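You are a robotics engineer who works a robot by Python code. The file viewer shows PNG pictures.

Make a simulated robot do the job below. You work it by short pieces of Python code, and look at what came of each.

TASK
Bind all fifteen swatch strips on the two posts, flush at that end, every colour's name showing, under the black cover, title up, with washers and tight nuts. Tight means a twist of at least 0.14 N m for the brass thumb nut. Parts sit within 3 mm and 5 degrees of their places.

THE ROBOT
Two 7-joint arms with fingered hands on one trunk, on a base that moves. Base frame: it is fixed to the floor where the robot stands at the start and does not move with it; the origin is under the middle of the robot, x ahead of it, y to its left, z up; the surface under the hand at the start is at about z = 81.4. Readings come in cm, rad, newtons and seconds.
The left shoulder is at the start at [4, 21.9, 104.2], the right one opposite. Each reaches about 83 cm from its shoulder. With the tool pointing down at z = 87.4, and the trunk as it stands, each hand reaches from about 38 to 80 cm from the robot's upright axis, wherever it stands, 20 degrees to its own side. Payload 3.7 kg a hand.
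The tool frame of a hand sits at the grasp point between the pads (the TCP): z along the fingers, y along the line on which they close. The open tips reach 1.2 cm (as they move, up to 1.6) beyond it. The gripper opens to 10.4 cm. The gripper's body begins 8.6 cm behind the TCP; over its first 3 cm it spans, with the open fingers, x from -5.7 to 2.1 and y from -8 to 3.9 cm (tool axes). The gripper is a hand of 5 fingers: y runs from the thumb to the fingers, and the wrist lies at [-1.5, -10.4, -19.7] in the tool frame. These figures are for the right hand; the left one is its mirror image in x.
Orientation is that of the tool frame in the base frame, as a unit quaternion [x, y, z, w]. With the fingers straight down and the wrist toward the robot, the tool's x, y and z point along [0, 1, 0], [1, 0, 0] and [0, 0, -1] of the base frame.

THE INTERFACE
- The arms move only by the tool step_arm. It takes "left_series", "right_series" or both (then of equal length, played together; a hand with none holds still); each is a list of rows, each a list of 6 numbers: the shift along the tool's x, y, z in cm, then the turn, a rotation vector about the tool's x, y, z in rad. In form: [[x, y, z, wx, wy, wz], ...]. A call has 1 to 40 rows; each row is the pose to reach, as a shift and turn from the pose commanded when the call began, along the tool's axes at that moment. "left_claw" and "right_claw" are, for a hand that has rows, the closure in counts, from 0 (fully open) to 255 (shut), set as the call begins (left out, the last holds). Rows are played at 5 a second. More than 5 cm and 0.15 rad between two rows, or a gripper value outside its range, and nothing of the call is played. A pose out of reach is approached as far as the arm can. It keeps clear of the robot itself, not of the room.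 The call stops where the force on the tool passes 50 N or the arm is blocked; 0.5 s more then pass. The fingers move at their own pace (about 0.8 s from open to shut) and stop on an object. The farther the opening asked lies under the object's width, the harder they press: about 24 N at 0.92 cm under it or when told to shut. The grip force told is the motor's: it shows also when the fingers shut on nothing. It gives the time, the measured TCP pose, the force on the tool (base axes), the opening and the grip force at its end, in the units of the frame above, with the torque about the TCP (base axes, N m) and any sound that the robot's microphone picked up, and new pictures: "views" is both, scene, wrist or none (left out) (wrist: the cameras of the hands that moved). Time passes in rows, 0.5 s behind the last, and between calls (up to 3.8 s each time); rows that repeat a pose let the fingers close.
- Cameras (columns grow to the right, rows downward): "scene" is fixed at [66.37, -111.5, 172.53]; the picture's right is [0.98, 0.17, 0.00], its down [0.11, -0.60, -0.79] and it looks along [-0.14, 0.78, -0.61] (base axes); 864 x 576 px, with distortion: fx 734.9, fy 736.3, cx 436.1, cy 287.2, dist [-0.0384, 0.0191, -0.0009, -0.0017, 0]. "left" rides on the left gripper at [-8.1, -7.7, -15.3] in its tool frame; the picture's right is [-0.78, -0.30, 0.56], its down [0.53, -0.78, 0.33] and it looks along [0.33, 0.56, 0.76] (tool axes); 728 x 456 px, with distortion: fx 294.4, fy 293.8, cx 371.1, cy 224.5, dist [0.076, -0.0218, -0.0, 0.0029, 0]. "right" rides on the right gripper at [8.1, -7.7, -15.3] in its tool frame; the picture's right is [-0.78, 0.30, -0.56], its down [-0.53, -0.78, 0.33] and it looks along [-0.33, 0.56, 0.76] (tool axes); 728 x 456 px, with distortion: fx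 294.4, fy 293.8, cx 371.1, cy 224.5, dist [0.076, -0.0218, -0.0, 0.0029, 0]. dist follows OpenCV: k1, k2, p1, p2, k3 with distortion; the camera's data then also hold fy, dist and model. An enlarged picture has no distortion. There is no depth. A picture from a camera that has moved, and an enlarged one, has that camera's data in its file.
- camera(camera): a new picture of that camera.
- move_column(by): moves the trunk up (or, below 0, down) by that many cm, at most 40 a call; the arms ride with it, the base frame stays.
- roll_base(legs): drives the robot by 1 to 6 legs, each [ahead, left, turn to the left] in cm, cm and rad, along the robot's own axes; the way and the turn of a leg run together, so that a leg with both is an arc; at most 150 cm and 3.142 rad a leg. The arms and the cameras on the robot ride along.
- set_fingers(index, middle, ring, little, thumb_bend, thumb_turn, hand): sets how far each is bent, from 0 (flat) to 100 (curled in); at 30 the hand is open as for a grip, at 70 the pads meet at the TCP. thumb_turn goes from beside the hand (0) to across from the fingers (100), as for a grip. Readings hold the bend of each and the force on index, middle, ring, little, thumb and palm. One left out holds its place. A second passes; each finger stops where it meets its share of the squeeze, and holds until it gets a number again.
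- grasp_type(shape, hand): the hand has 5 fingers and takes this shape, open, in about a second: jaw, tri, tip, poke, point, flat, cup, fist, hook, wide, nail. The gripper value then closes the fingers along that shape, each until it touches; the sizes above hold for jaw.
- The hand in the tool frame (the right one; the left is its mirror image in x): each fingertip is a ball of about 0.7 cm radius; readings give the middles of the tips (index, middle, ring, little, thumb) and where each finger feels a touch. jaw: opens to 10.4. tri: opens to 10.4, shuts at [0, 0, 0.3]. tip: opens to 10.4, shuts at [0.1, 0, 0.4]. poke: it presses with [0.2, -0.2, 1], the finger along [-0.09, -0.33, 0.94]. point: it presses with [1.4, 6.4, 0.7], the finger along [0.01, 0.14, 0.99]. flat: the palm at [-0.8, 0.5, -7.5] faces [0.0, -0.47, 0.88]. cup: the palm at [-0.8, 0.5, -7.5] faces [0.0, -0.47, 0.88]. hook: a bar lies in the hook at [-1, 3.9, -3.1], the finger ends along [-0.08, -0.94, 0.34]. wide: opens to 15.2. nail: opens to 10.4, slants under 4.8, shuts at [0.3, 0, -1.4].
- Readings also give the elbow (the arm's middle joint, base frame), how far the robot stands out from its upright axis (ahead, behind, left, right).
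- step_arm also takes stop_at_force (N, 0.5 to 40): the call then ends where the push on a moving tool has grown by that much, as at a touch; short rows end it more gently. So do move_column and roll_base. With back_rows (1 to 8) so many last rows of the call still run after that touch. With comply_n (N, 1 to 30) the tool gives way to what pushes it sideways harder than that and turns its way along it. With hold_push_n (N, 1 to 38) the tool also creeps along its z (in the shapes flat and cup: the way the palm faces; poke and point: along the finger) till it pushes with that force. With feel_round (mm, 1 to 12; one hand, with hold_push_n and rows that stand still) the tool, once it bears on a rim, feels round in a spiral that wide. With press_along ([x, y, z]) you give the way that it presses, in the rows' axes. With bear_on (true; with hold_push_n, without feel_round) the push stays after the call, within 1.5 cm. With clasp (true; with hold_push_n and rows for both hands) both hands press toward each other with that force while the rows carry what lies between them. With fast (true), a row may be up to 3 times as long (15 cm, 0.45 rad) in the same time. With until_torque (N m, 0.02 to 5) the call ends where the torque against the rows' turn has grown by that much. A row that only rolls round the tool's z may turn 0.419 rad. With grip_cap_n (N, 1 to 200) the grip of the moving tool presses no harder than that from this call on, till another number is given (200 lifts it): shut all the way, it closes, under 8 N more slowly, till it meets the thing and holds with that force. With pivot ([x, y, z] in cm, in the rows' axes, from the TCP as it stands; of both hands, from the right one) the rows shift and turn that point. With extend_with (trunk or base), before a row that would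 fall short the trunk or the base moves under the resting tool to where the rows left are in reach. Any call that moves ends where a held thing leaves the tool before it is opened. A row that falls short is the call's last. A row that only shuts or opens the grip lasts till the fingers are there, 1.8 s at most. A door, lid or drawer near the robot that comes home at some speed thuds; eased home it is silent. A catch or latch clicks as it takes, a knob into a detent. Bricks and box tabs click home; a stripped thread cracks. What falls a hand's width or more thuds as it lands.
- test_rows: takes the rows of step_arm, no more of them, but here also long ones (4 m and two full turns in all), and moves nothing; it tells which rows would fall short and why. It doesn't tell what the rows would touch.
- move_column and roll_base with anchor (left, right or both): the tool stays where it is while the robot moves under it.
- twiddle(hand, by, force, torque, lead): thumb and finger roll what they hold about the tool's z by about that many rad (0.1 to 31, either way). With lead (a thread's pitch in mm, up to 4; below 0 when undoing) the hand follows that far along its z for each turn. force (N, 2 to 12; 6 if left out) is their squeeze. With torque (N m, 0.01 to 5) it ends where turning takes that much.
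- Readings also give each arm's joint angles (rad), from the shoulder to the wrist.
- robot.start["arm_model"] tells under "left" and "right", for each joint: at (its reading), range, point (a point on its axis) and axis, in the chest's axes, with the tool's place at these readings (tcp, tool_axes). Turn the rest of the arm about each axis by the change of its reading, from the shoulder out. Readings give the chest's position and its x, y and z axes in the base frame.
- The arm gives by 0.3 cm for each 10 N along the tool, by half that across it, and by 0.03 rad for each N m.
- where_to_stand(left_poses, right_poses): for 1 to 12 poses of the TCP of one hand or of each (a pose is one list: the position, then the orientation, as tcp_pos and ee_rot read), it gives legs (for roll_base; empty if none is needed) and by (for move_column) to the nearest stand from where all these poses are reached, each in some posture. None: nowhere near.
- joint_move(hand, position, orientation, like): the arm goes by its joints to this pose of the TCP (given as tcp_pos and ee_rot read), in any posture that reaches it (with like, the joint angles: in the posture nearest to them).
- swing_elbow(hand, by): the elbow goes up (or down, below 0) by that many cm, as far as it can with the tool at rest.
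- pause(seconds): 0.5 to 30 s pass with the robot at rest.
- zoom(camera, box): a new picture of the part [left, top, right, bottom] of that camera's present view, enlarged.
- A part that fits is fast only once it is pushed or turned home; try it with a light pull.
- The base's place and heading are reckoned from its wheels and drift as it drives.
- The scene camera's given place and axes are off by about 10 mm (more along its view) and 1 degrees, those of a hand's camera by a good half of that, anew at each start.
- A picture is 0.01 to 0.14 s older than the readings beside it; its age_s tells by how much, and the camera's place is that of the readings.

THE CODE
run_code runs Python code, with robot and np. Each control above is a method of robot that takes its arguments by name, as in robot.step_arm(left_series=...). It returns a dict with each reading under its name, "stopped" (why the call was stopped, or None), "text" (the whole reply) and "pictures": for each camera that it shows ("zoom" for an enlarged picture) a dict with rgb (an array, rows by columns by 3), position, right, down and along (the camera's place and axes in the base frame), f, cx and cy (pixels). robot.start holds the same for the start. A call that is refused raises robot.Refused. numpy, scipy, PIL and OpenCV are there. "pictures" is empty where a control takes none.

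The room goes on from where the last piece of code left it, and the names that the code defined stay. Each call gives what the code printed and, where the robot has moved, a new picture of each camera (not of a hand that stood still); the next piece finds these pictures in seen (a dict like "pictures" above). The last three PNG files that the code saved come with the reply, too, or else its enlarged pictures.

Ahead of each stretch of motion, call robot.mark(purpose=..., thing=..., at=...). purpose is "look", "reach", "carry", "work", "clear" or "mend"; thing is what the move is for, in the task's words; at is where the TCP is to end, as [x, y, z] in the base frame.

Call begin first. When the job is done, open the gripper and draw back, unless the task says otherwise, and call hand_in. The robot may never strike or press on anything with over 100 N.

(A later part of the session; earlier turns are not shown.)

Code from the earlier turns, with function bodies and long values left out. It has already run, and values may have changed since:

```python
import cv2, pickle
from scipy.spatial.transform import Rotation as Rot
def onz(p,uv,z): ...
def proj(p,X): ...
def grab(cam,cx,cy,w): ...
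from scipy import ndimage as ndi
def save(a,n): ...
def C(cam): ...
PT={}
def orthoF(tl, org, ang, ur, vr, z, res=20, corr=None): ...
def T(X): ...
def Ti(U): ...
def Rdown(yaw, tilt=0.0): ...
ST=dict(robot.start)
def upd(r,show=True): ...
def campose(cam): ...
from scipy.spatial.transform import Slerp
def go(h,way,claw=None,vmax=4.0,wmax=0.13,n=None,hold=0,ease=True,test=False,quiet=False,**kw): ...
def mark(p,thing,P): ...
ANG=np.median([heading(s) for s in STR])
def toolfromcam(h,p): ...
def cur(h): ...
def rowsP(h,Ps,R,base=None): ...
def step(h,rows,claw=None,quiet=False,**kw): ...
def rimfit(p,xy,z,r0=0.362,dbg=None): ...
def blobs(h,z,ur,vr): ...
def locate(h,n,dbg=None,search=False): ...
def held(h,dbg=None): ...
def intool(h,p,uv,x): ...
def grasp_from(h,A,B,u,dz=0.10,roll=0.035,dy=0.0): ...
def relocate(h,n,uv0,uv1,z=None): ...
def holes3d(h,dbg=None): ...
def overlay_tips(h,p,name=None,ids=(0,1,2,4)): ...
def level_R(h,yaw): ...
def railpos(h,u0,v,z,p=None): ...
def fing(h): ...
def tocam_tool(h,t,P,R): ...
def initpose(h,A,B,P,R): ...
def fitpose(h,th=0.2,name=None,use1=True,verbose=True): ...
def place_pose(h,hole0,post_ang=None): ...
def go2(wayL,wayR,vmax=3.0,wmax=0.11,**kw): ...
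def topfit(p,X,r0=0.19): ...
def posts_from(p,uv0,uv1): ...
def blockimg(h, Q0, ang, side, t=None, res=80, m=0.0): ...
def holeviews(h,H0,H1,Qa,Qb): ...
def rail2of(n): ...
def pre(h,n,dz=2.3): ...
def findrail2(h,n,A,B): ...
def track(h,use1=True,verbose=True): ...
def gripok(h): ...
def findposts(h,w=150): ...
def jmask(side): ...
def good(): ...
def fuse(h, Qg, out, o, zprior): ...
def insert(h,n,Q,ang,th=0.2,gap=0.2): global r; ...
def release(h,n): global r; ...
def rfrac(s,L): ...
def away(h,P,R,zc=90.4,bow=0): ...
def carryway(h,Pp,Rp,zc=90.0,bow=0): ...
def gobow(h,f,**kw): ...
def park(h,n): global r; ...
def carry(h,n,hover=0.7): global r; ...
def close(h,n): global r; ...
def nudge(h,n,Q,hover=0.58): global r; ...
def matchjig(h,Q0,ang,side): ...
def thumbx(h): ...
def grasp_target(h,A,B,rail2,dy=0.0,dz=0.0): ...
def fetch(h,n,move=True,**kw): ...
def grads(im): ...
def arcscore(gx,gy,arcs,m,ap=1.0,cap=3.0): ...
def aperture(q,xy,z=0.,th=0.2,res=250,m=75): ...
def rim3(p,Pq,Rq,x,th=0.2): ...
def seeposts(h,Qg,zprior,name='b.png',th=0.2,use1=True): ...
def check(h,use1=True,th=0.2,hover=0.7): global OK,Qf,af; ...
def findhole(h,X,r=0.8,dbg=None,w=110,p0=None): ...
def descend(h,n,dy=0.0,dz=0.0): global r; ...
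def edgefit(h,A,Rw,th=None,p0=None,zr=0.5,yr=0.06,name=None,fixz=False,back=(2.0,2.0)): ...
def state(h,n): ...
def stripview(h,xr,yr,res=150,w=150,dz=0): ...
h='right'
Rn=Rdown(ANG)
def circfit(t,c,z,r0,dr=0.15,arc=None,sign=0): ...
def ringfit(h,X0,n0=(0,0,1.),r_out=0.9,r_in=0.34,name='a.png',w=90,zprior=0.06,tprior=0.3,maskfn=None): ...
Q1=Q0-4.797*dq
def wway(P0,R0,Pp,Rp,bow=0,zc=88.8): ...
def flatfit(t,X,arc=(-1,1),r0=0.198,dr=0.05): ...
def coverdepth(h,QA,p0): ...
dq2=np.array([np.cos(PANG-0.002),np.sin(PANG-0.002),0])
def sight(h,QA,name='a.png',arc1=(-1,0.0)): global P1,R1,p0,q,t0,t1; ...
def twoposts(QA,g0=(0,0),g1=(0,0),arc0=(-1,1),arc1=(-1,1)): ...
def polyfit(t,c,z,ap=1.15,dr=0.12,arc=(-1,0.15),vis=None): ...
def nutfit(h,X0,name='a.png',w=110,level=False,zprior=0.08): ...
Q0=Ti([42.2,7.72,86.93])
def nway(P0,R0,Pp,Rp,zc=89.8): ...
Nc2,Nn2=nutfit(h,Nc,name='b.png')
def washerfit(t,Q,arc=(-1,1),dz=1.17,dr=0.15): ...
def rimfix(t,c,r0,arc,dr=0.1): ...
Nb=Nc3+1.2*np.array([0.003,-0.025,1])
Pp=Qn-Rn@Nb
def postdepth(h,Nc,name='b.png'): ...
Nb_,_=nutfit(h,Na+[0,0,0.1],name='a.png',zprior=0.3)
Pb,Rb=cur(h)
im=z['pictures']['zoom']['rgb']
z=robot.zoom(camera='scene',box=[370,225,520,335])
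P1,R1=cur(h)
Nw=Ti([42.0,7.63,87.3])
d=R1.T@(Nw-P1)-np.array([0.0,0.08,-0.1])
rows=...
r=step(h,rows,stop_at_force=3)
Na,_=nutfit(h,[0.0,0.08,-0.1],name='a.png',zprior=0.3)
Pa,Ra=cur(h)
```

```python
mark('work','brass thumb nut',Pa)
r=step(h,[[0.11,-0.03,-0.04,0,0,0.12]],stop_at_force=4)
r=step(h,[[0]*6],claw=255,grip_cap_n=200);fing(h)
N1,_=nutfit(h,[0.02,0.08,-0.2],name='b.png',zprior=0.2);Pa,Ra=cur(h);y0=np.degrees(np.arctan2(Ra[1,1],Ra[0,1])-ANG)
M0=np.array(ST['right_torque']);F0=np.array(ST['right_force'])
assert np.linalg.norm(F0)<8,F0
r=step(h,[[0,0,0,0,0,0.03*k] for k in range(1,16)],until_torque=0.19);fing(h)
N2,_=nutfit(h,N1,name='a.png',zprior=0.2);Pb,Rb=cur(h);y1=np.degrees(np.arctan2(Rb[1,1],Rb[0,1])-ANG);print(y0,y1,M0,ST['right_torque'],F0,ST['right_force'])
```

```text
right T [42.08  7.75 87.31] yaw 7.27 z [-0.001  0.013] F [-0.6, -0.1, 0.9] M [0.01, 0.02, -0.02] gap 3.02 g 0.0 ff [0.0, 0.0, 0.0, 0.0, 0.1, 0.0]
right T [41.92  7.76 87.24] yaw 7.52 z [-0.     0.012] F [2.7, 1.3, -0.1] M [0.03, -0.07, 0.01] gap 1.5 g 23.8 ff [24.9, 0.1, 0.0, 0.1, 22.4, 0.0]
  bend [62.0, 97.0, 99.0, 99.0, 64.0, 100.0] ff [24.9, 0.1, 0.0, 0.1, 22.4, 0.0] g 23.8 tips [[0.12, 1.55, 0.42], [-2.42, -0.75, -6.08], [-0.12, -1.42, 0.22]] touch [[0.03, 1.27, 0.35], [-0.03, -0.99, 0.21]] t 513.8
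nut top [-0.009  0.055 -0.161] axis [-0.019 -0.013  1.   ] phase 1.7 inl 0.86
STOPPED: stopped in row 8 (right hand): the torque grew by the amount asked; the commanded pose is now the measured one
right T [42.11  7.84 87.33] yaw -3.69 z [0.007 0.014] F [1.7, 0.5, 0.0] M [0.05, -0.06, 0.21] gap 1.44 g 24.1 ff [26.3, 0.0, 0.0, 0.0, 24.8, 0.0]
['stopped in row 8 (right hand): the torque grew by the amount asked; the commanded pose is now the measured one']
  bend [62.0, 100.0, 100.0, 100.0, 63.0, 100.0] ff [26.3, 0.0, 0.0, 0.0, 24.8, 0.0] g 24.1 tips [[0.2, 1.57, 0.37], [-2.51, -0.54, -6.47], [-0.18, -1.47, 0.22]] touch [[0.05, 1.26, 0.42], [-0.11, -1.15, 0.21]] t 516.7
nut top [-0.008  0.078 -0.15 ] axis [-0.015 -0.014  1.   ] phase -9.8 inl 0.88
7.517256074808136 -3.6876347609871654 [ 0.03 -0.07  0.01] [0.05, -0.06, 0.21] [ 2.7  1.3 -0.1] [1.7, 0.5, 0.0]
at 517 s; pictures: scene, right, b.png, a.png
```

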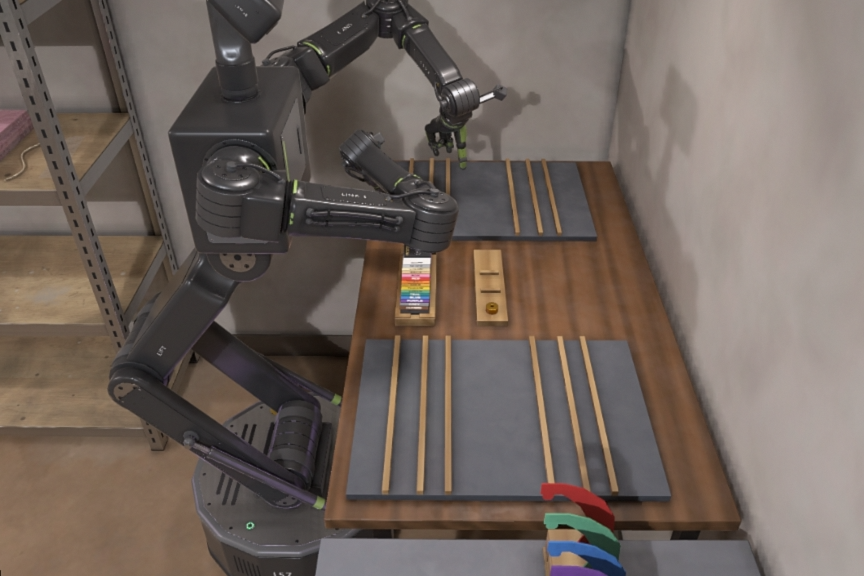

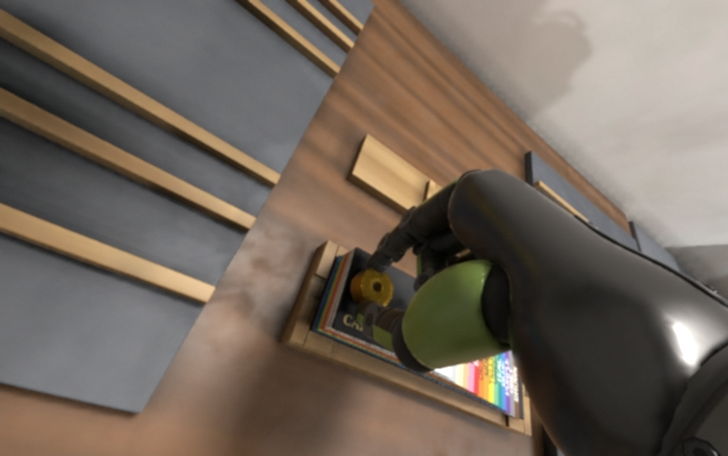

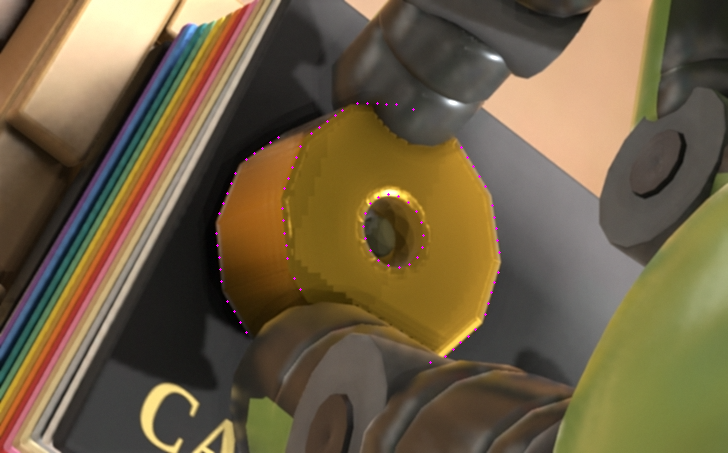

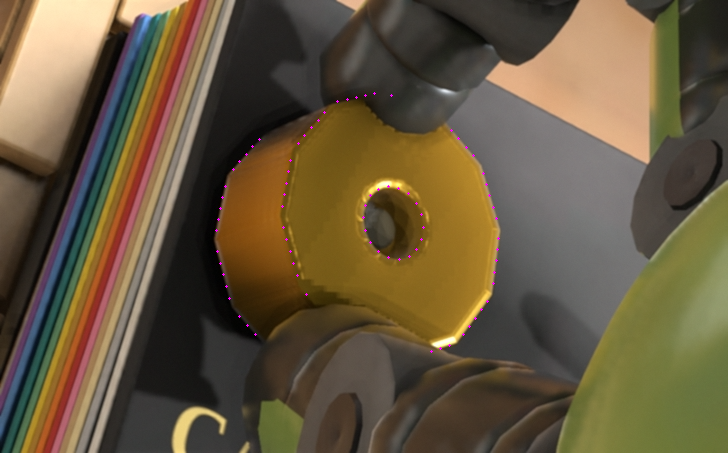

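```python
mark('clear','brass thumb nut',Pb+[0,0,3])
r=step(h,[[0,0,0,0,0,0]],claw=165,grip_cap_n=30);fing(h)
P0,R0=cur(h);Rg=Rdown(ANG+np.radians(15));Pn=PT['nutR']+Ti([-0.08,0.12,0])-Rg@np.array([0.02,0.05,0]);Pn[2]=85.0;mark('reach','brass thumb nut',Pn);d=Pn-P0;sl=Slerp([0,1],Rot.from_matrix([R0,Rg]))
r=go(h,[(P0+[0,0,1.7],R0),(P0+d*0.12+[0,0,2.6],sl(.15).as_matrix()),(P0+d*0.5+[0,0,2.8],sl(.6).as_matrix()),(P0+d*0.92+[0,0,1.2],Rg),(Pn,Rg)],vmax=3.2,test=True);fing(h)
p0=campose(h);P1,R1=toolfromcam(h,p0)
Nc,Nn=nutfit(h,R1.T@(PT['nutR']+Ti([-0.08,0.12,0])-P1),level=True,zprior=0.3);print(T(P1+R1@Nc))
```

```text
right T [41.91  7.72 87.21] yaw -4.0 z [0.004 0.013] F [0.5, -0.2, -0.8] M [-0.01, -0.01, -0.04] gap 3.68 g 0.2 ff [0.1, 0.0, 0.1, 0.0, 0.0, 0.0]
  bend [55.0, 93.0, 96.0, 96.0, 55.0, 100.0] ff [0.1, 0.0, 0.1, 0.0, 0.0, 0.0] g 0.2 tips [[0.02, 2.53, 0.41], [-2.53, -0.72, -5.71], [0.01, -2.7, 0.28]] touch [] t 518.2
right T [ 57.1  -10.94  85.09] yaw 15.25 z [-0.001 -0.001] F [0.0, 0.0, -1.1] M [-0.01, 0.0, -0.03] gap 3.66 g 0.1 ff [0.0, 0.0, 0.1, 0.0, 0.1, 0.0]
  bend [55.0, 93.0, 95.0, 96.0, 55.0, 100.0] ff [0.0, 0.0, 0.1, 0.0, 0.1, 0.0] g 0.1 tips [[0.02, 2.53, 0.41], [-2.43, -0.67, -5.57], [0.01, -2.7, 0.28]] touch [] t 520.6
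nut top [0.091 0.073 2.443] axis [ 0.023 -0.     1.   ] phase 0.2 inl 0.90
[ 57.14  -10.835  82.642]
at 521 s; pictures: scene, right, a.png
```

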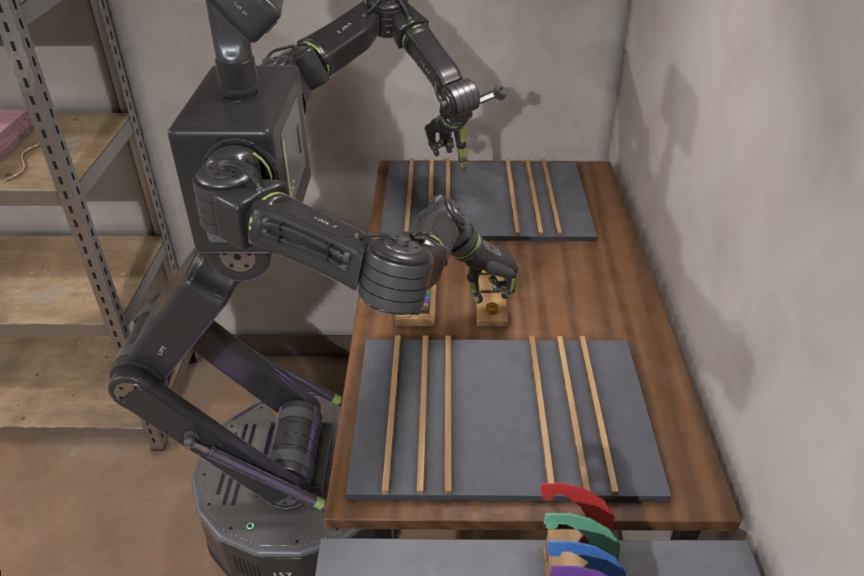

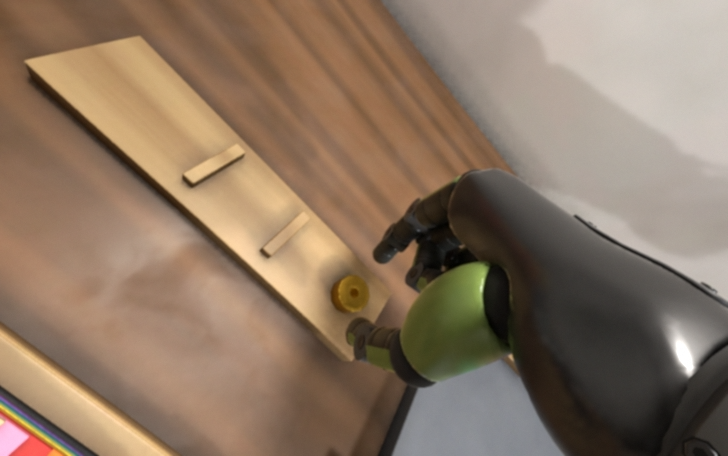

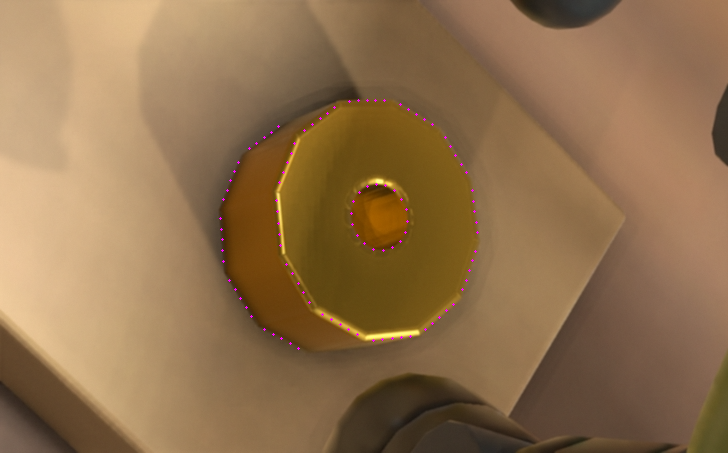

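```python
d=Nc-np.array([0.01,0.07,-0.08]);mark('reach','brass thumb nut',P1+R1@d)
r=step(h,[[d[0]*a_,d[1]*a_,d[2]*s,0,0,0] for a_,s in ((.5,.15),(1,.42),(1,.7),(1,.92),(1,1))],stop_at_force=3);assert not r['stopped']
r=step(h,[[0]*6],claw=255,grip_cap_n=8);fing(h)
Nc,Nn=nutfit(h,[0.01,0.08,-0.08],name='b.png',zprior=0.2)
assert ST['right_finger forces'][0]>4 and -0.3<Nc[2]<0.05
Q0=Ti([42.08,7.72,86.9]);Q1=Q0-4.797*dq2;Nb=Nc+1.2*np.array([0,-0.015,1])
P0,R0=cur(h);Pp=Q1+[0,0,0.55]-Rn@Nb;mark('carry','brass thumb nut',Pp)
r=go(h,nway(P0,R0,Pp,Rn,zc=90.0)[:-1]+[(Pp+[0,0,0.6]+(P0-Pp)*[.04,.04,0],Rn),(Pp,Rn)],vmax=2.8,test=True);fing(h)
Nc2,Nn2=nutfit(h,Nc,name='a.png');p0=campose(h);P1,R1=toolfromcam(h,p0)
N0,_=nutfit(h,R1.T@(Q0+[0,0,0.35]-P1),name='b.png',zprior=0.3);print(T(P1+R1@N0),T(P1+R1@Nc2))
```

```text
right T [ 57.13 -10.99  82.63] yaw 15.04 z [-0. -0.] F [0.1, 0.9, 1.5] M [0.01, -0.06, 0.0] gap 3.66 g 0.1 ff [1.5, 0.0, 0.1, 0.0, 0.0, 0.0]
right T [ 57.12 -10.98  82.64] yaw 14.98 z [-0.001 -0.001] F [-0.6, -0.2, 0.7] M [0.02, -0.04, -0.04] gap 1.97 g 5.9 ff [1.7, 0.1, 0.0, 0.1, 0.8, 0.1]
  bend [61.0, 93.0, 95.0, 96.0, 62.0, 100.0] ff [1.7, 0.1, 0.0, 0.1, 0.8, 0.1] g 5.9 tips [[-0.06, 1.63, 0.36], [-2.43, -0.67, -5.57], [0.01, -1.87, 0.35]] touch [[0.07, 1.53, 0.78], [0.11, -1.24, 0.34]] t 523.2
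nut top [-0.027  0.031  0.024] axis [ 0.006 -0.03   1.   ] phase 2.4 inl 0.84
Traceback (most recent call last):
  File "code172", line 5, in <module>
    assert ST['right_finger forces'][0]>4 and -0.3<Nc[2]<0.05
           ^^^^^^^^^^^^^^^^^^^^^^^^^^^^^^^^^^^^^^^^^^^^^^^^^^
AssertionError
at 523 s; pictures: scene, right, b.png
```

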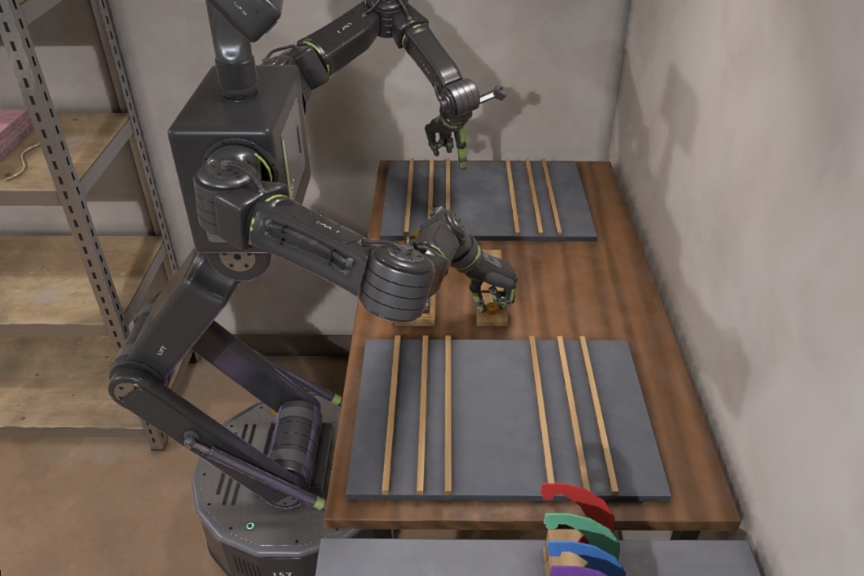

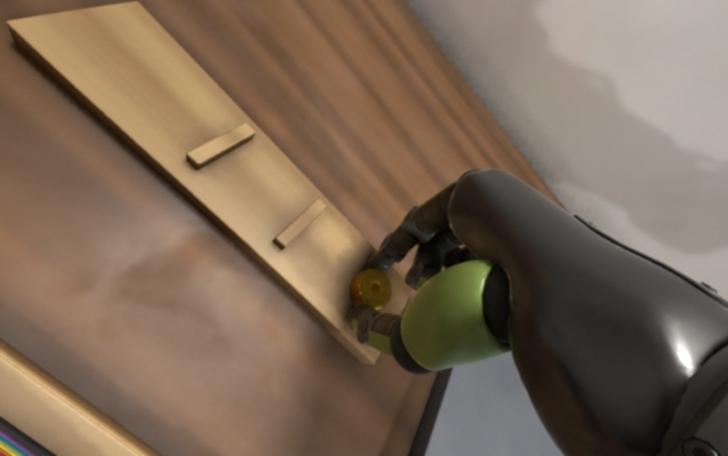

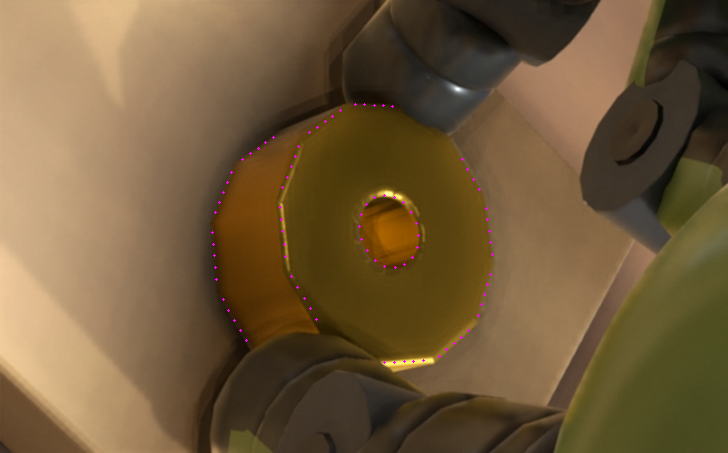

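```python
r=step(h,[[0]*6],claw=255);fing(h)
Nc,Nn=nutfit(h,Nc,name='b.png',zprior=0.2)
assert ST['right_finger forces'][0]>4 and -0.3<Nc[2]<0.05
Q0=Ti([42.08,7.72,86.9]);Q1=Q0-4.797*dq2;Nb=Nc+1.2*np.array([0,-0.015,1])
P0,R0=cur(h);Pp=Q1+[0,0,0.55]-Rn@Nb;mark('carry','brass thumb nut',Pp)
r=go(h,nway(P0,R0,Pp,Rn,zc=90.0)[:-1]+[(Pp+[0,0,0.6]+(P0-Pp)*[.04,.04,0],Rn),(Pp,Rn)],vmax=2.8,test=True);fing(h)
Nc2,Nn2=nutfit(h,Nc,name='a.png');p0=campose(h);P1,R1=toolfromcam(h,p0)
N0,_=nutfit(h,R1.T@(Q0+[0,0,0.35]-P1),name='b.png',zprior=0.3);print(T(P1+R1@N0),T(P1+R1@Nc2))
```

```text
right T [ 57.09 -10.97  82.58] yaw 15.01 z [-0.002 -0.001] F [-1.0, 0.3, -0.6] M [0.0, -0.01, 0.01] gap 2.11 g 7.7 ff [6.9, 0.1, 0.1, 0.0, 6.6, 0.0]
  bend [63.0, 96.0, 99.0, 99.0, 62.0, 100.0] ff [6.9, 0.1, 0.1, 0.0, 6.6, 0.0] g 7.7 tips [[-0.02, 1.6, 0.43], [-2.55, -0.68, -6.11], [-0.06, -1.78, 0.23]] touch [[-0.04, 1.16, 0.45], [0.05, -1.25, 0.3]] t 523.9
nut top [-0.013  0.015 -0.051] axis [ 0.016 -0.034  0.999] phase 3.6 inl 0.84
right T [41.91  3.05 88.61] yaw -0.11 z [0.006 0.002] F [-0.6, 0.7, -1.5] M [0.01, 0.0, -0.02] gap 2.11 g 8.1 ff [6.7, 0.0, 0.1, 0.1, 6.7, 0.0]
  bend [63.0, 100.0, 100.0, 100.0, 62.0, 100.0] ff [6.7, 0.0, 0.1, 0.1, 6.7, 0.0] g 8.1 tips [[-0.02, 1.6, 0.43], [-2.51, -0.48, -6.49], [-0.01, -1.7, 0.2]] touch [[0.04, 1.11, 0.37], [-0.04, -1.19, 0.39]] t 526.3
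nut top [ 0.088 -0.063 -0.257] axis [-0.003 -0.044  0.999] phase 3.1 inl 0.91
nut top [4.5   0.202 1.634] axis [ 0.023 -0.056  0.998] phase -3.0 inl 0.78
[42.132  7.547 86.976] [41.846  3.134 88.862]
at 526 s; pictures: scene, right, a.png, b.png
```

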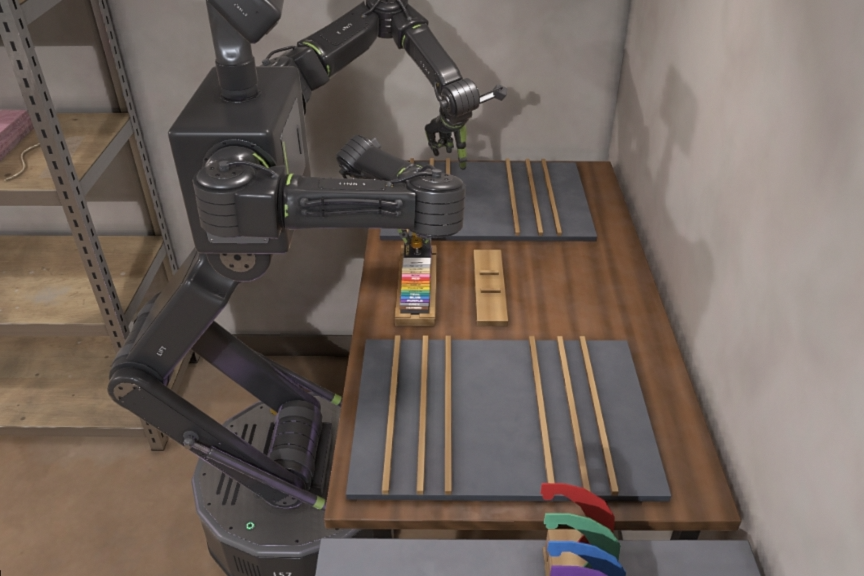

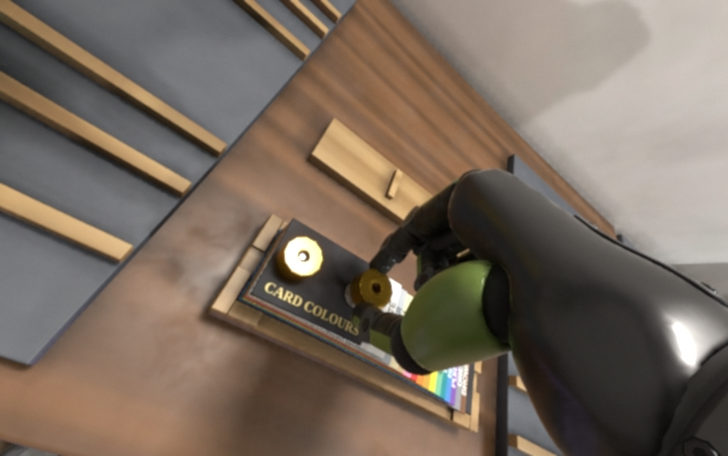

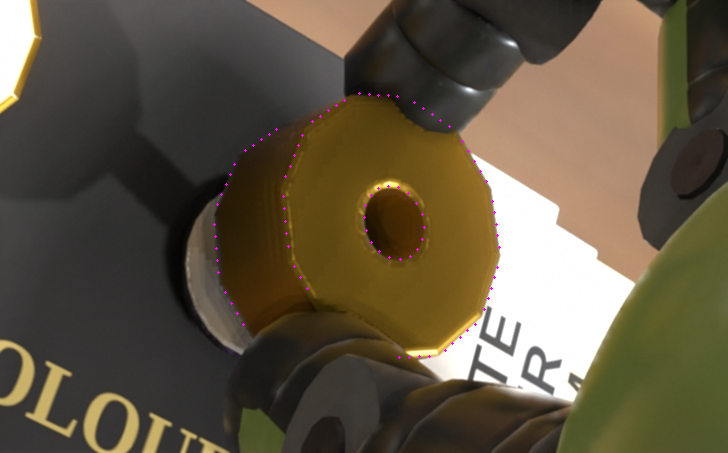

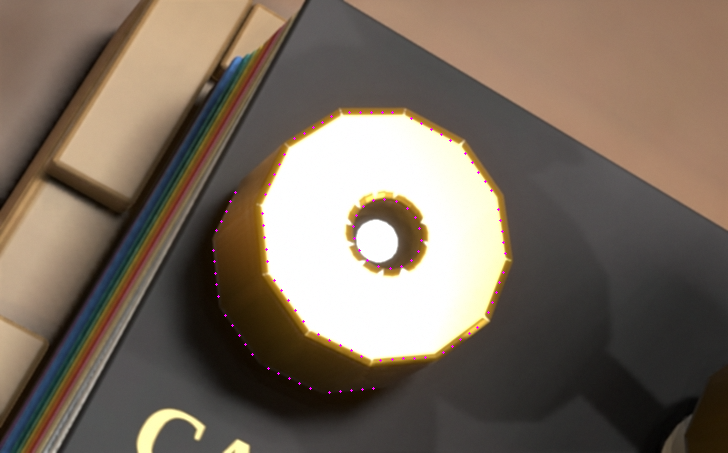

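```python
q=C(h)(p0);t0=C(h)(grab(h,*proj(q,Q0),70))
X=onz(tocam_tool(h,t0,P1*0,np.eye(3)),proj(t0,Q0),86.9)
im=cv2.GaussianBlur(t0['rgb'].min(2).astype(np.float32),(0,0),1)
lab,nl=ndi.label(im>235);cands=[(np.sum(lab==i),ndi.center_of_mass(lab==i)) for i in range(1,nl+1)];print([(a,np.round(b,0)) for a,b in cands if a>100])
a_,cm=min([c for c in cands if 1500<c[0]<6000],key=lambda c:np.hypot(c[1][0]-228,c[1][1]-364))
A,ra,ia=flatfit(t0,onz(t0,cm[::-1],86.9));print(T(A),ra,ia)
tw=C(h)(grab(h,*proj(q,A-4.797*dq2-[0,0,1.12]),90));W1,inl=rimfix(tw,A-4.797*dq2-[0,0,1.12]+Ti([0.03,0,0]),0.895,(70,175),dr=0.2);print(T(W1),inl,T(W1-A))
save(orthoF([tw],W1,ANG,(-1.5,1.5),(-1.5,1.5),W1[2],160),'c.png')
o=tocam_tool(h,q,P1,R1)['position'];Nt=o+(Nc2-o)*(-0.06-o[2])/(Nc2[2]-o[2]);Nb=Nt+1.2*np.array([0.003,-0.02,1]);print(Nt,'nut bottom',T(P1+R1@Nb),'post1',T(A-4.797*dq2))
```

```text
[(np.int64(52724), array([257., 323.])), (np.int64(3057), array([244., 386.]))]
[42.045  7.589 86.9  ] 0.2009864331793912 1.0
[42.091  2.776 85.78 ] 1.0 [ 0.046 -4.813 -1.12 ]
[-0.022  0.031 -0.06 ] nut bottom [41.926  3.029 87.465] post1 [42.035  2.792 86.9  ]
at 526 s; pictures: c.png
```

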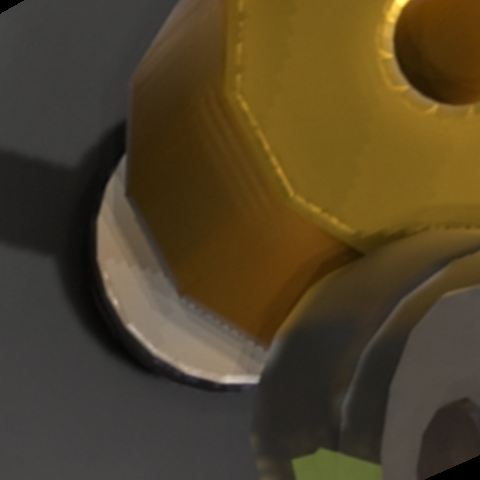

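```python
Qn=Ti([42.04,2.785,86.9]);Pp=Qn-Rn@Nb;mark('carry','brass thumb nut',Pp-[0,0,0.33])
r=step(h,rowsP(h,[Pp+[0,0,z] for z in (0.46,0.33,0.18,0.0,-0.18,-0.33)],Rn,(P1,R1)),stop_at_force=8);fing(h)
Nc4,Nn4=nutfit(h,Nt,name='a.png',zprior=0.2)
z=robot.zoom(camera='scene',box=[390,222,450,262]);save(z['pictures']['zoom']['rgb'],'c.png')
```

```text
right T [42.21  2.77 87.66] yaw 0.02 z [-0.004 -0.001] F [0.1, -0.5, 0.4] M [0.02, -0.04, -0.02] gap 1.69 g 8.0 ff [6.1, 0.1, 0.0, 0.1, 5.9, 0.0]
  bend [66.0, 100.0, 100.0, 100.0, 63.0, 100.0] ff [6.1, 0.1, 0.0, 0.1, 5.9, 0.0] g 8.0 tips [[0.07, 1.34, 0.26], [-2.55, -0.42, -6.63], [-0.09, -1.51, 0.18]] touch [[0.07, 1.12, 0.36], [-0.01, -1.15, 0.21]] t 528.0
nut top [ 0.152 -0.087 -0.105] axis [-0.007 -0.005  1.   ] phase 5.4 inl 0.86
at 528 s; pictures: scene, right, a.png, c.png
```

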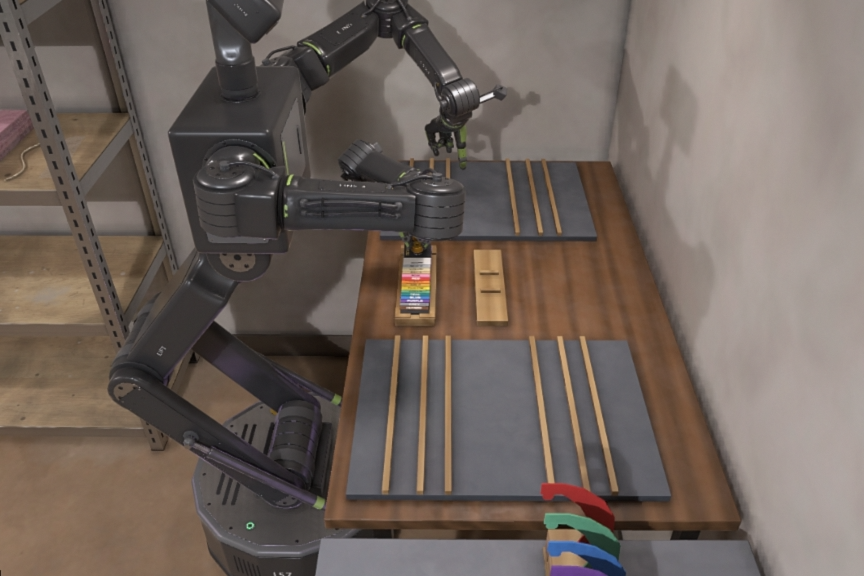

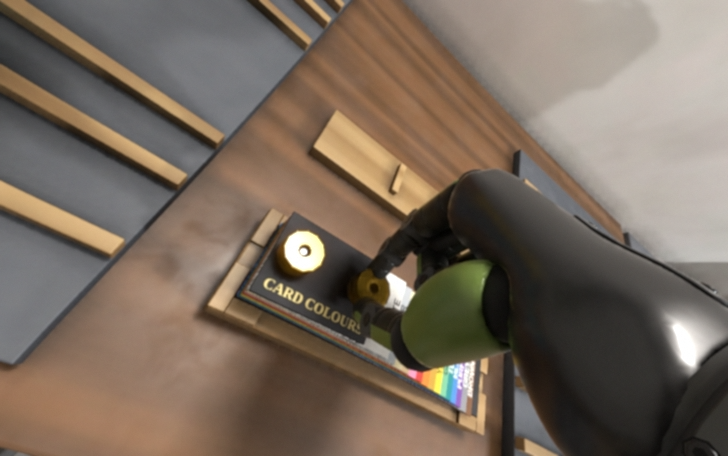

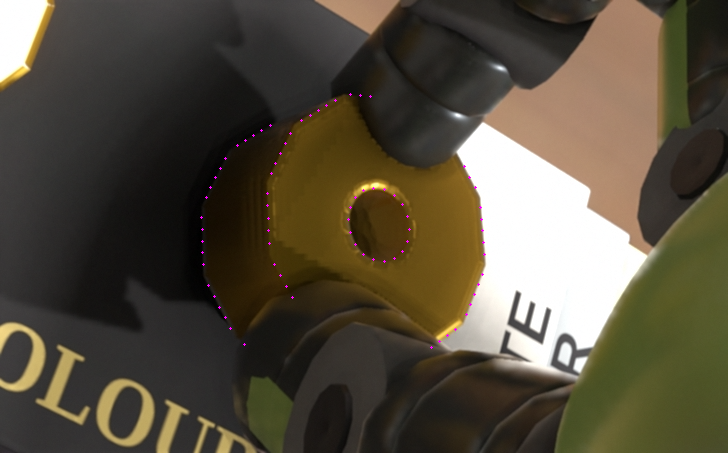

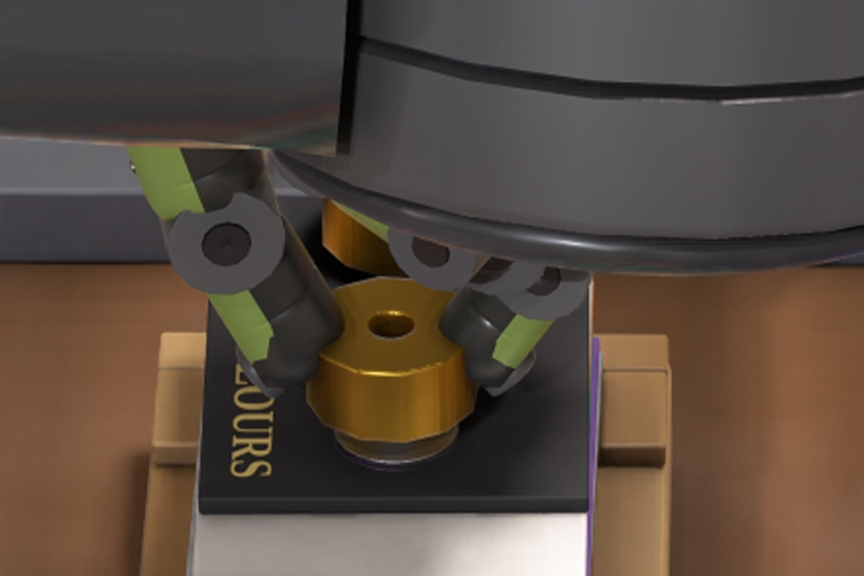

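```python
Pa,Ra=cur(h);mark('work','brass thumb nut',Pa-[0,0,0.45])
r=upd(robot.twiddle(hand=h,by=6.28,lead=2.2,torque=0.07));print(r['text'][-100:]);fing(h)
Nc5,_=nutfit(h,Nc4,name='a.png',zprior=0.3);Pb,Rb=cur(h);print(T(Pa),T(Pb))
z=robot.zoom(camera='scene',box=[390,222,450,262]);save(z['pictures']['zoom']['rgb'],'c.png');postdepth(h,Nc5)
```

```text
.1546, -0.0018], [-0.1546, 0.988, -0.0016], [0.0016, 0.0018, 1.0]]
fingers rolled: 6.423
strokes: 10
  bend [62.0, 96.0, 98.0, 98.0, 64.0, 100.0] ff [0.7, 0.0, 0.0, 0.0, 0.6, 0.0] g 0.1 tips [[0.96, 1.68, 0.41], [-2.48, -0.6, -5.92], [-0.81, -1.87, 0.15]] touch [[0.64, 1.14, 0.48], [-0.43, -1.19, 0.2]] t 548.5
nut top [ 0.236 -0.084 -0.185] axis [-0.004  0.014  1.   ] phase 2.7 inl 0.88
[42.21  2.77 87.66] [42.107  2.847 87.492]
at 549 s; pictures: scene, right, a.png, c.png, b.png
```

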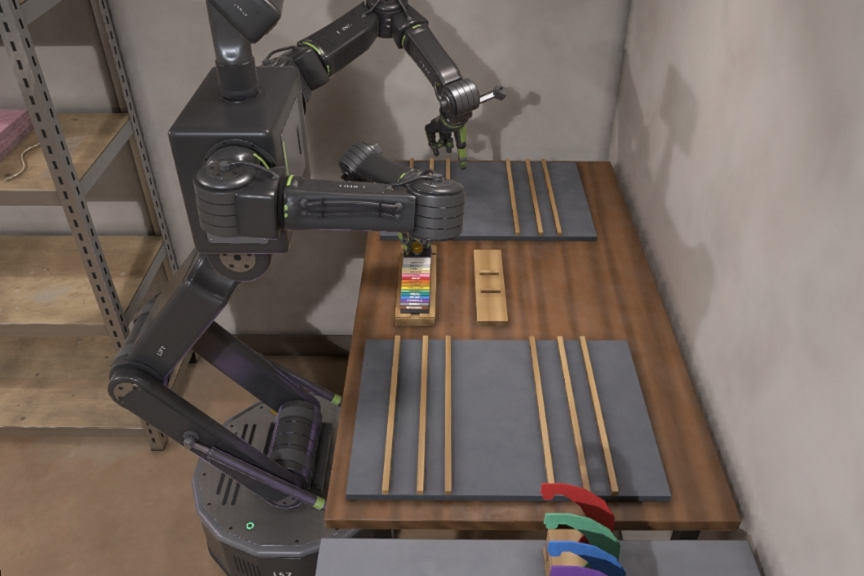

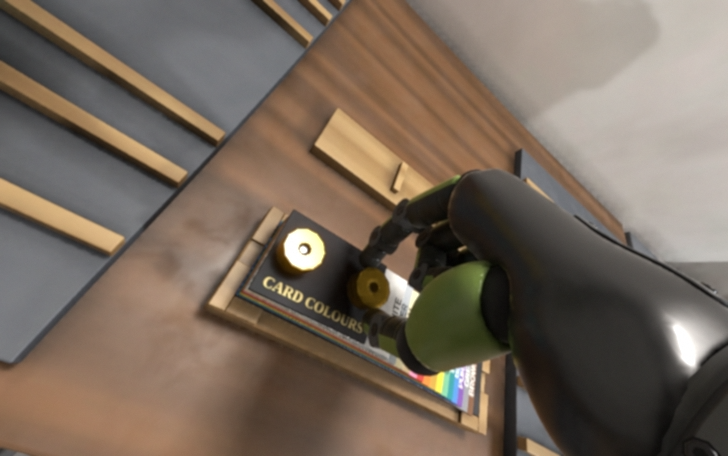

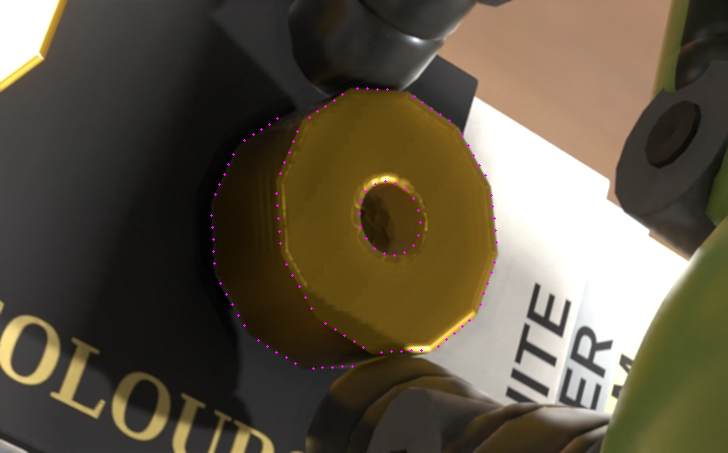

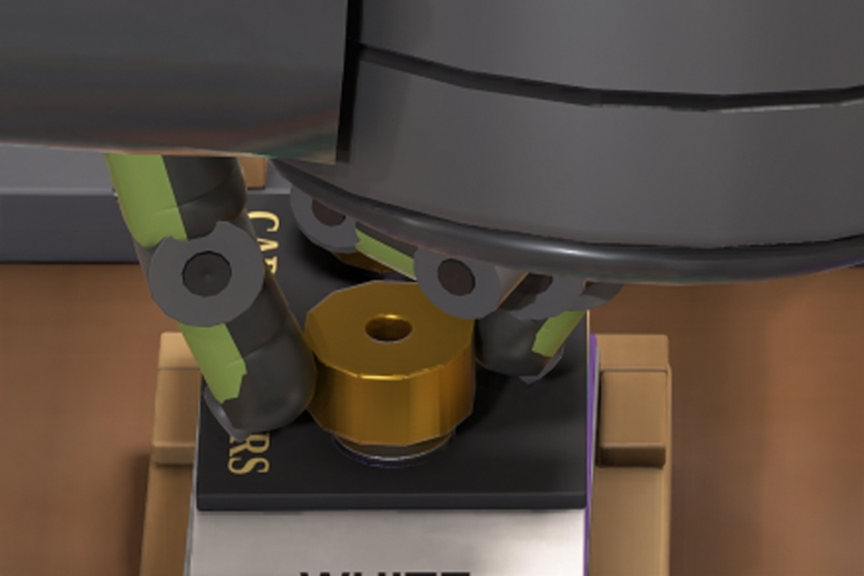

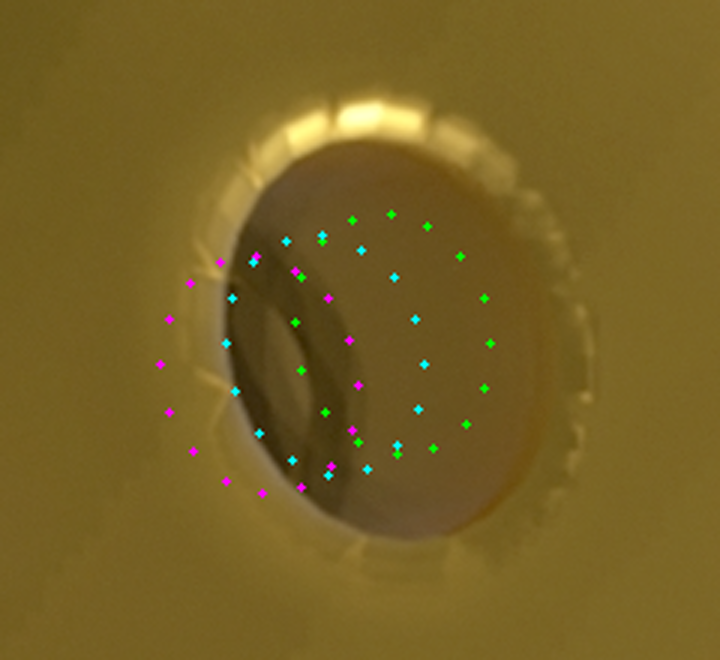

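```python
r=step(h,[[0.14,-0.08,-0.03,0,0,0]],stop_at_force=5)
r=upd(robot.twiddle(hand=h,by=19,lead=0.9,torque=0.07));print(r['text'][-130:]);fing(h)
Nc5,_=nutfit(h,[0.05,0.0,-0.1],name='a.png',zprior=0.3);Pb,Rb=cur(h);print(T(Pb))
z=robot.zoom(camera='scene',box=[390,222,450,262]);save(z['pictures']['zoom']['rgb'],'c.png');postdepth(h,Nc5)
```

```text
right T [42.1   2.95 87.39] yaw -0.09 z [-0.004  0.001] F [-0.5, 0.8, -0.6] M [0.0, 0.0, -0.03] gap 2.4 g 0.0 ff [0.2, 0.0, 0.0, 0.1, 0.3, 0.1]
STOPPED: the twist at the wrist rose to the torque asked for
8, -0.0017], [0.0016, 0.002, 1.0]]
fingers rolled: 13.439
strokes: 20
stopped: the twist at the wrist rose to the torque asked for
  bend [58.0, 95.0, 97.0, 98.0, 58.0, 100.0] ff [0.0, 0.0, 0.1, 0.1, 0.0, 0.0] g 0.0 tips [[0.01, 2.04, 0.43], [-2.49, -0.64, -5.74], [0.0, -2.18, 0.25]] touch [] t 591.1
nut top [ 0.14  -0.1   -0.139] axis [-0.006  0.007  1.   ] phase -11.8 inl 0.91
[42.134  2.899 87.225]
at 591 s; pictures: scene, right, a.png, c.png, b.png
```

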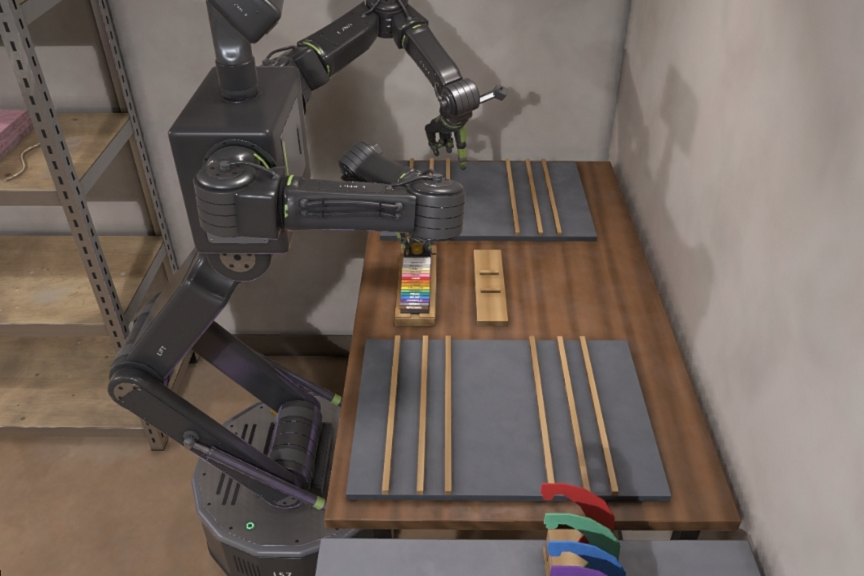

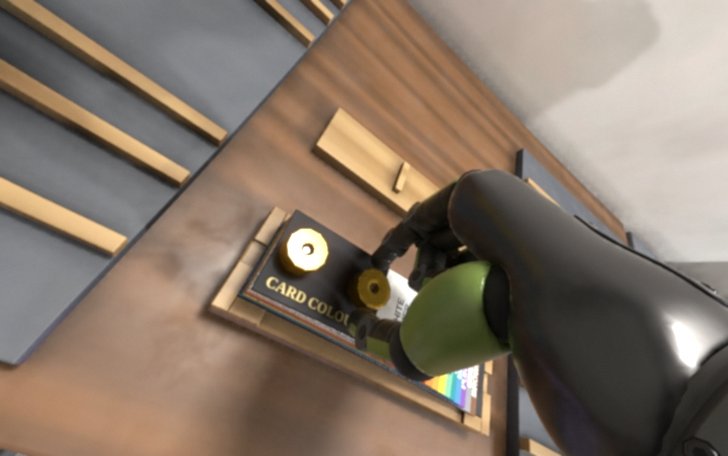

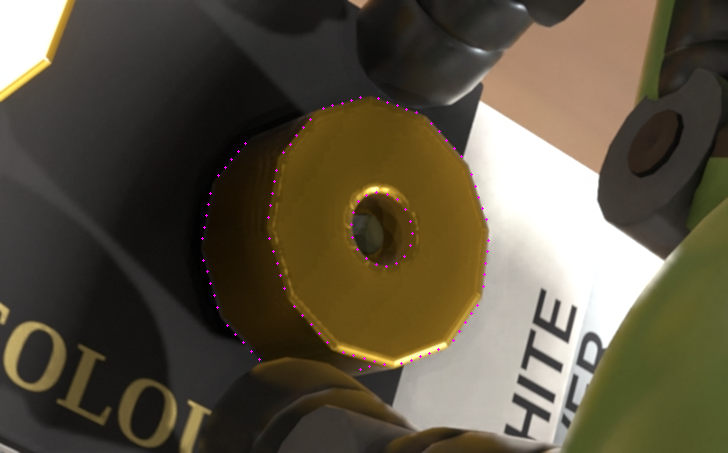

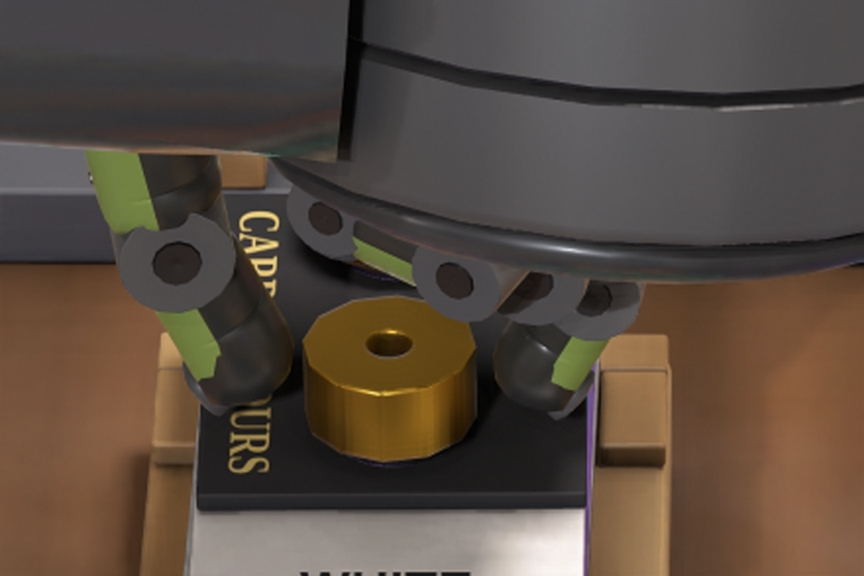

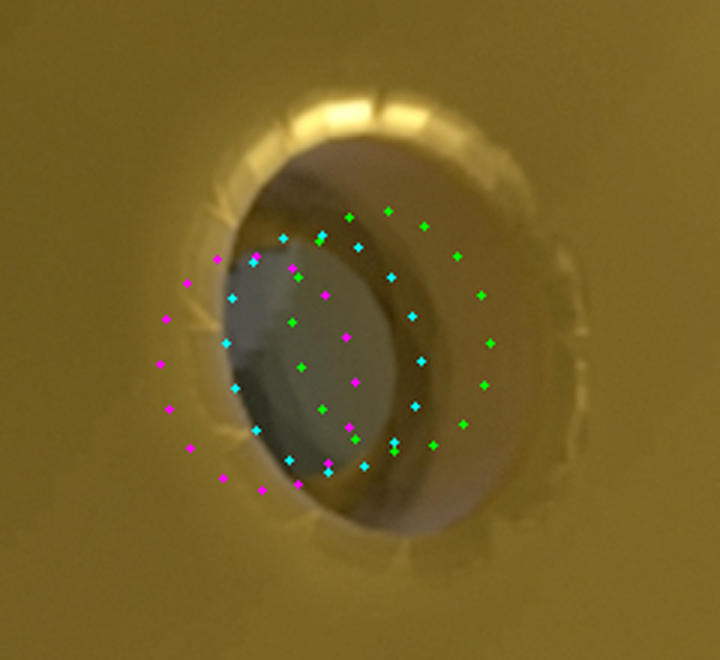

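```python
mark('work','brass thumb nut',Pb)
r=step(h,[[0.06,-0.07,0,0,0,-0.1],[0.11,-0.14,0.0,0,0,-0.2]],stop_at_force=4)
r=step(h,[[0]*6],claw=255,grip_cap_n=200);fing(h)
N1,_=nutfit(h,[0.02,0.05,-0.14],name='b.png',zprior=0.2);Pa,Ra=cur(h);y0=np.degrees(np.arctan2(Ra[1,1],Ra[0,1])-ANG)
M0=np.array(ST['right_torque']);F0=np.array(ST['right_force'])
assert np.linalg.norm(F0)<8,F0
r=step(h,[[0,0,0,0,0,0.04*k] for k in range(1,21)],until_torque=0.19);fing(h)
N2,_=nutfit(h,N1,name='a.png',zprior=0.2);Pb,Rb=cur(h);y1=np.degrees(np.arctan2(Rb[1,1],Rb[0,1])-ANG);print(y0,y1,M0,ST['right_torque'],F0,ST['right_force']);print([k for k in r if 'sound' in k])
```

```text
right T [41.94  2.88 87.2 ] yaw 11.78 z [-0.006 -0.001] F [-0.1, -0.3, 1.1] M [0.01, 0.02, 0.03] gap 2.56 g 0.0 ff [0.0, 0.0, 0.0, 0.0, 0.0, 0.0]
right T [41.93  2.84 87.15] yaw 11.68 z [-0.006 -0.001] F [-0.4, -0.4, -0.5] M [0.04, -0.07, 0.0] gap 1.46 g 24.2 ff [23.2, 0.1, 0.1, 0.0, 23.5, 0.0]
  bend [62.0, 96.0, 98.0, 99.0, 65.0, 100.0] ff [23.2, 0.1, 0.1, 0.0, 23.5, 0.0] g 24.2 tips [[0.09, 1.7, 0.46], [-2.57, -0.72, -5.95], [-0.06, -1.51, 0.29]] touch [[0.08, 1.33, 0.44], [0.0, -1.02, 0.28]] t 593.1
nut top [ 0.047  0.11  -0.166] axis [-0.008  0.     1.   ] phase 0.2 inl 0.85
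STOPPED: stopped in row 8 (right hand): the torque grew by the amount asked; the commanded pose is now the measured one
right T [42.09  3.1  87.28] yaw -3.48 z [-0.002 -0.003] F [0.4, -0.8, 0.2] M [0.02, 0.01, 0.23] gap 1.34 g 24.1 ff [25.9, 0.0, 0.0, 0.0, 25.5, 0.0]
['stopped in row 8 (right hand): the torque grew by the amount asked; the commanded pose is now the measured one']
  bend [62.0, 100.0, 100.0, 100.0, 65.0, 100.0] ff [25.9, 0.0, 0.0, 0.0, 25.5, 0.0] g 24.1 tips [[0.06, 1.62, 0.37], [-2.52, -0.39, -6.61], [-0.15, -1.53, 0.32]] touch [[-0.1, 1.29, 0.33], [-0.11, -1.16, 0.3]] t 596.1
nut top [-0.046  0.099 -0.161] axis [-0.002 -0.005  1.   ] phase -6.4 inl 0.86
11.676314663384963 -3.481772810735403 [ 0.04 -0.07  0.  ] [0.02, 0.01, 0.23] [-0.4 -0.4 -0.5] [0.4, -0.8, 0.2]
[]
at 596 s; pictures: scene, right, b.png, a.png
```

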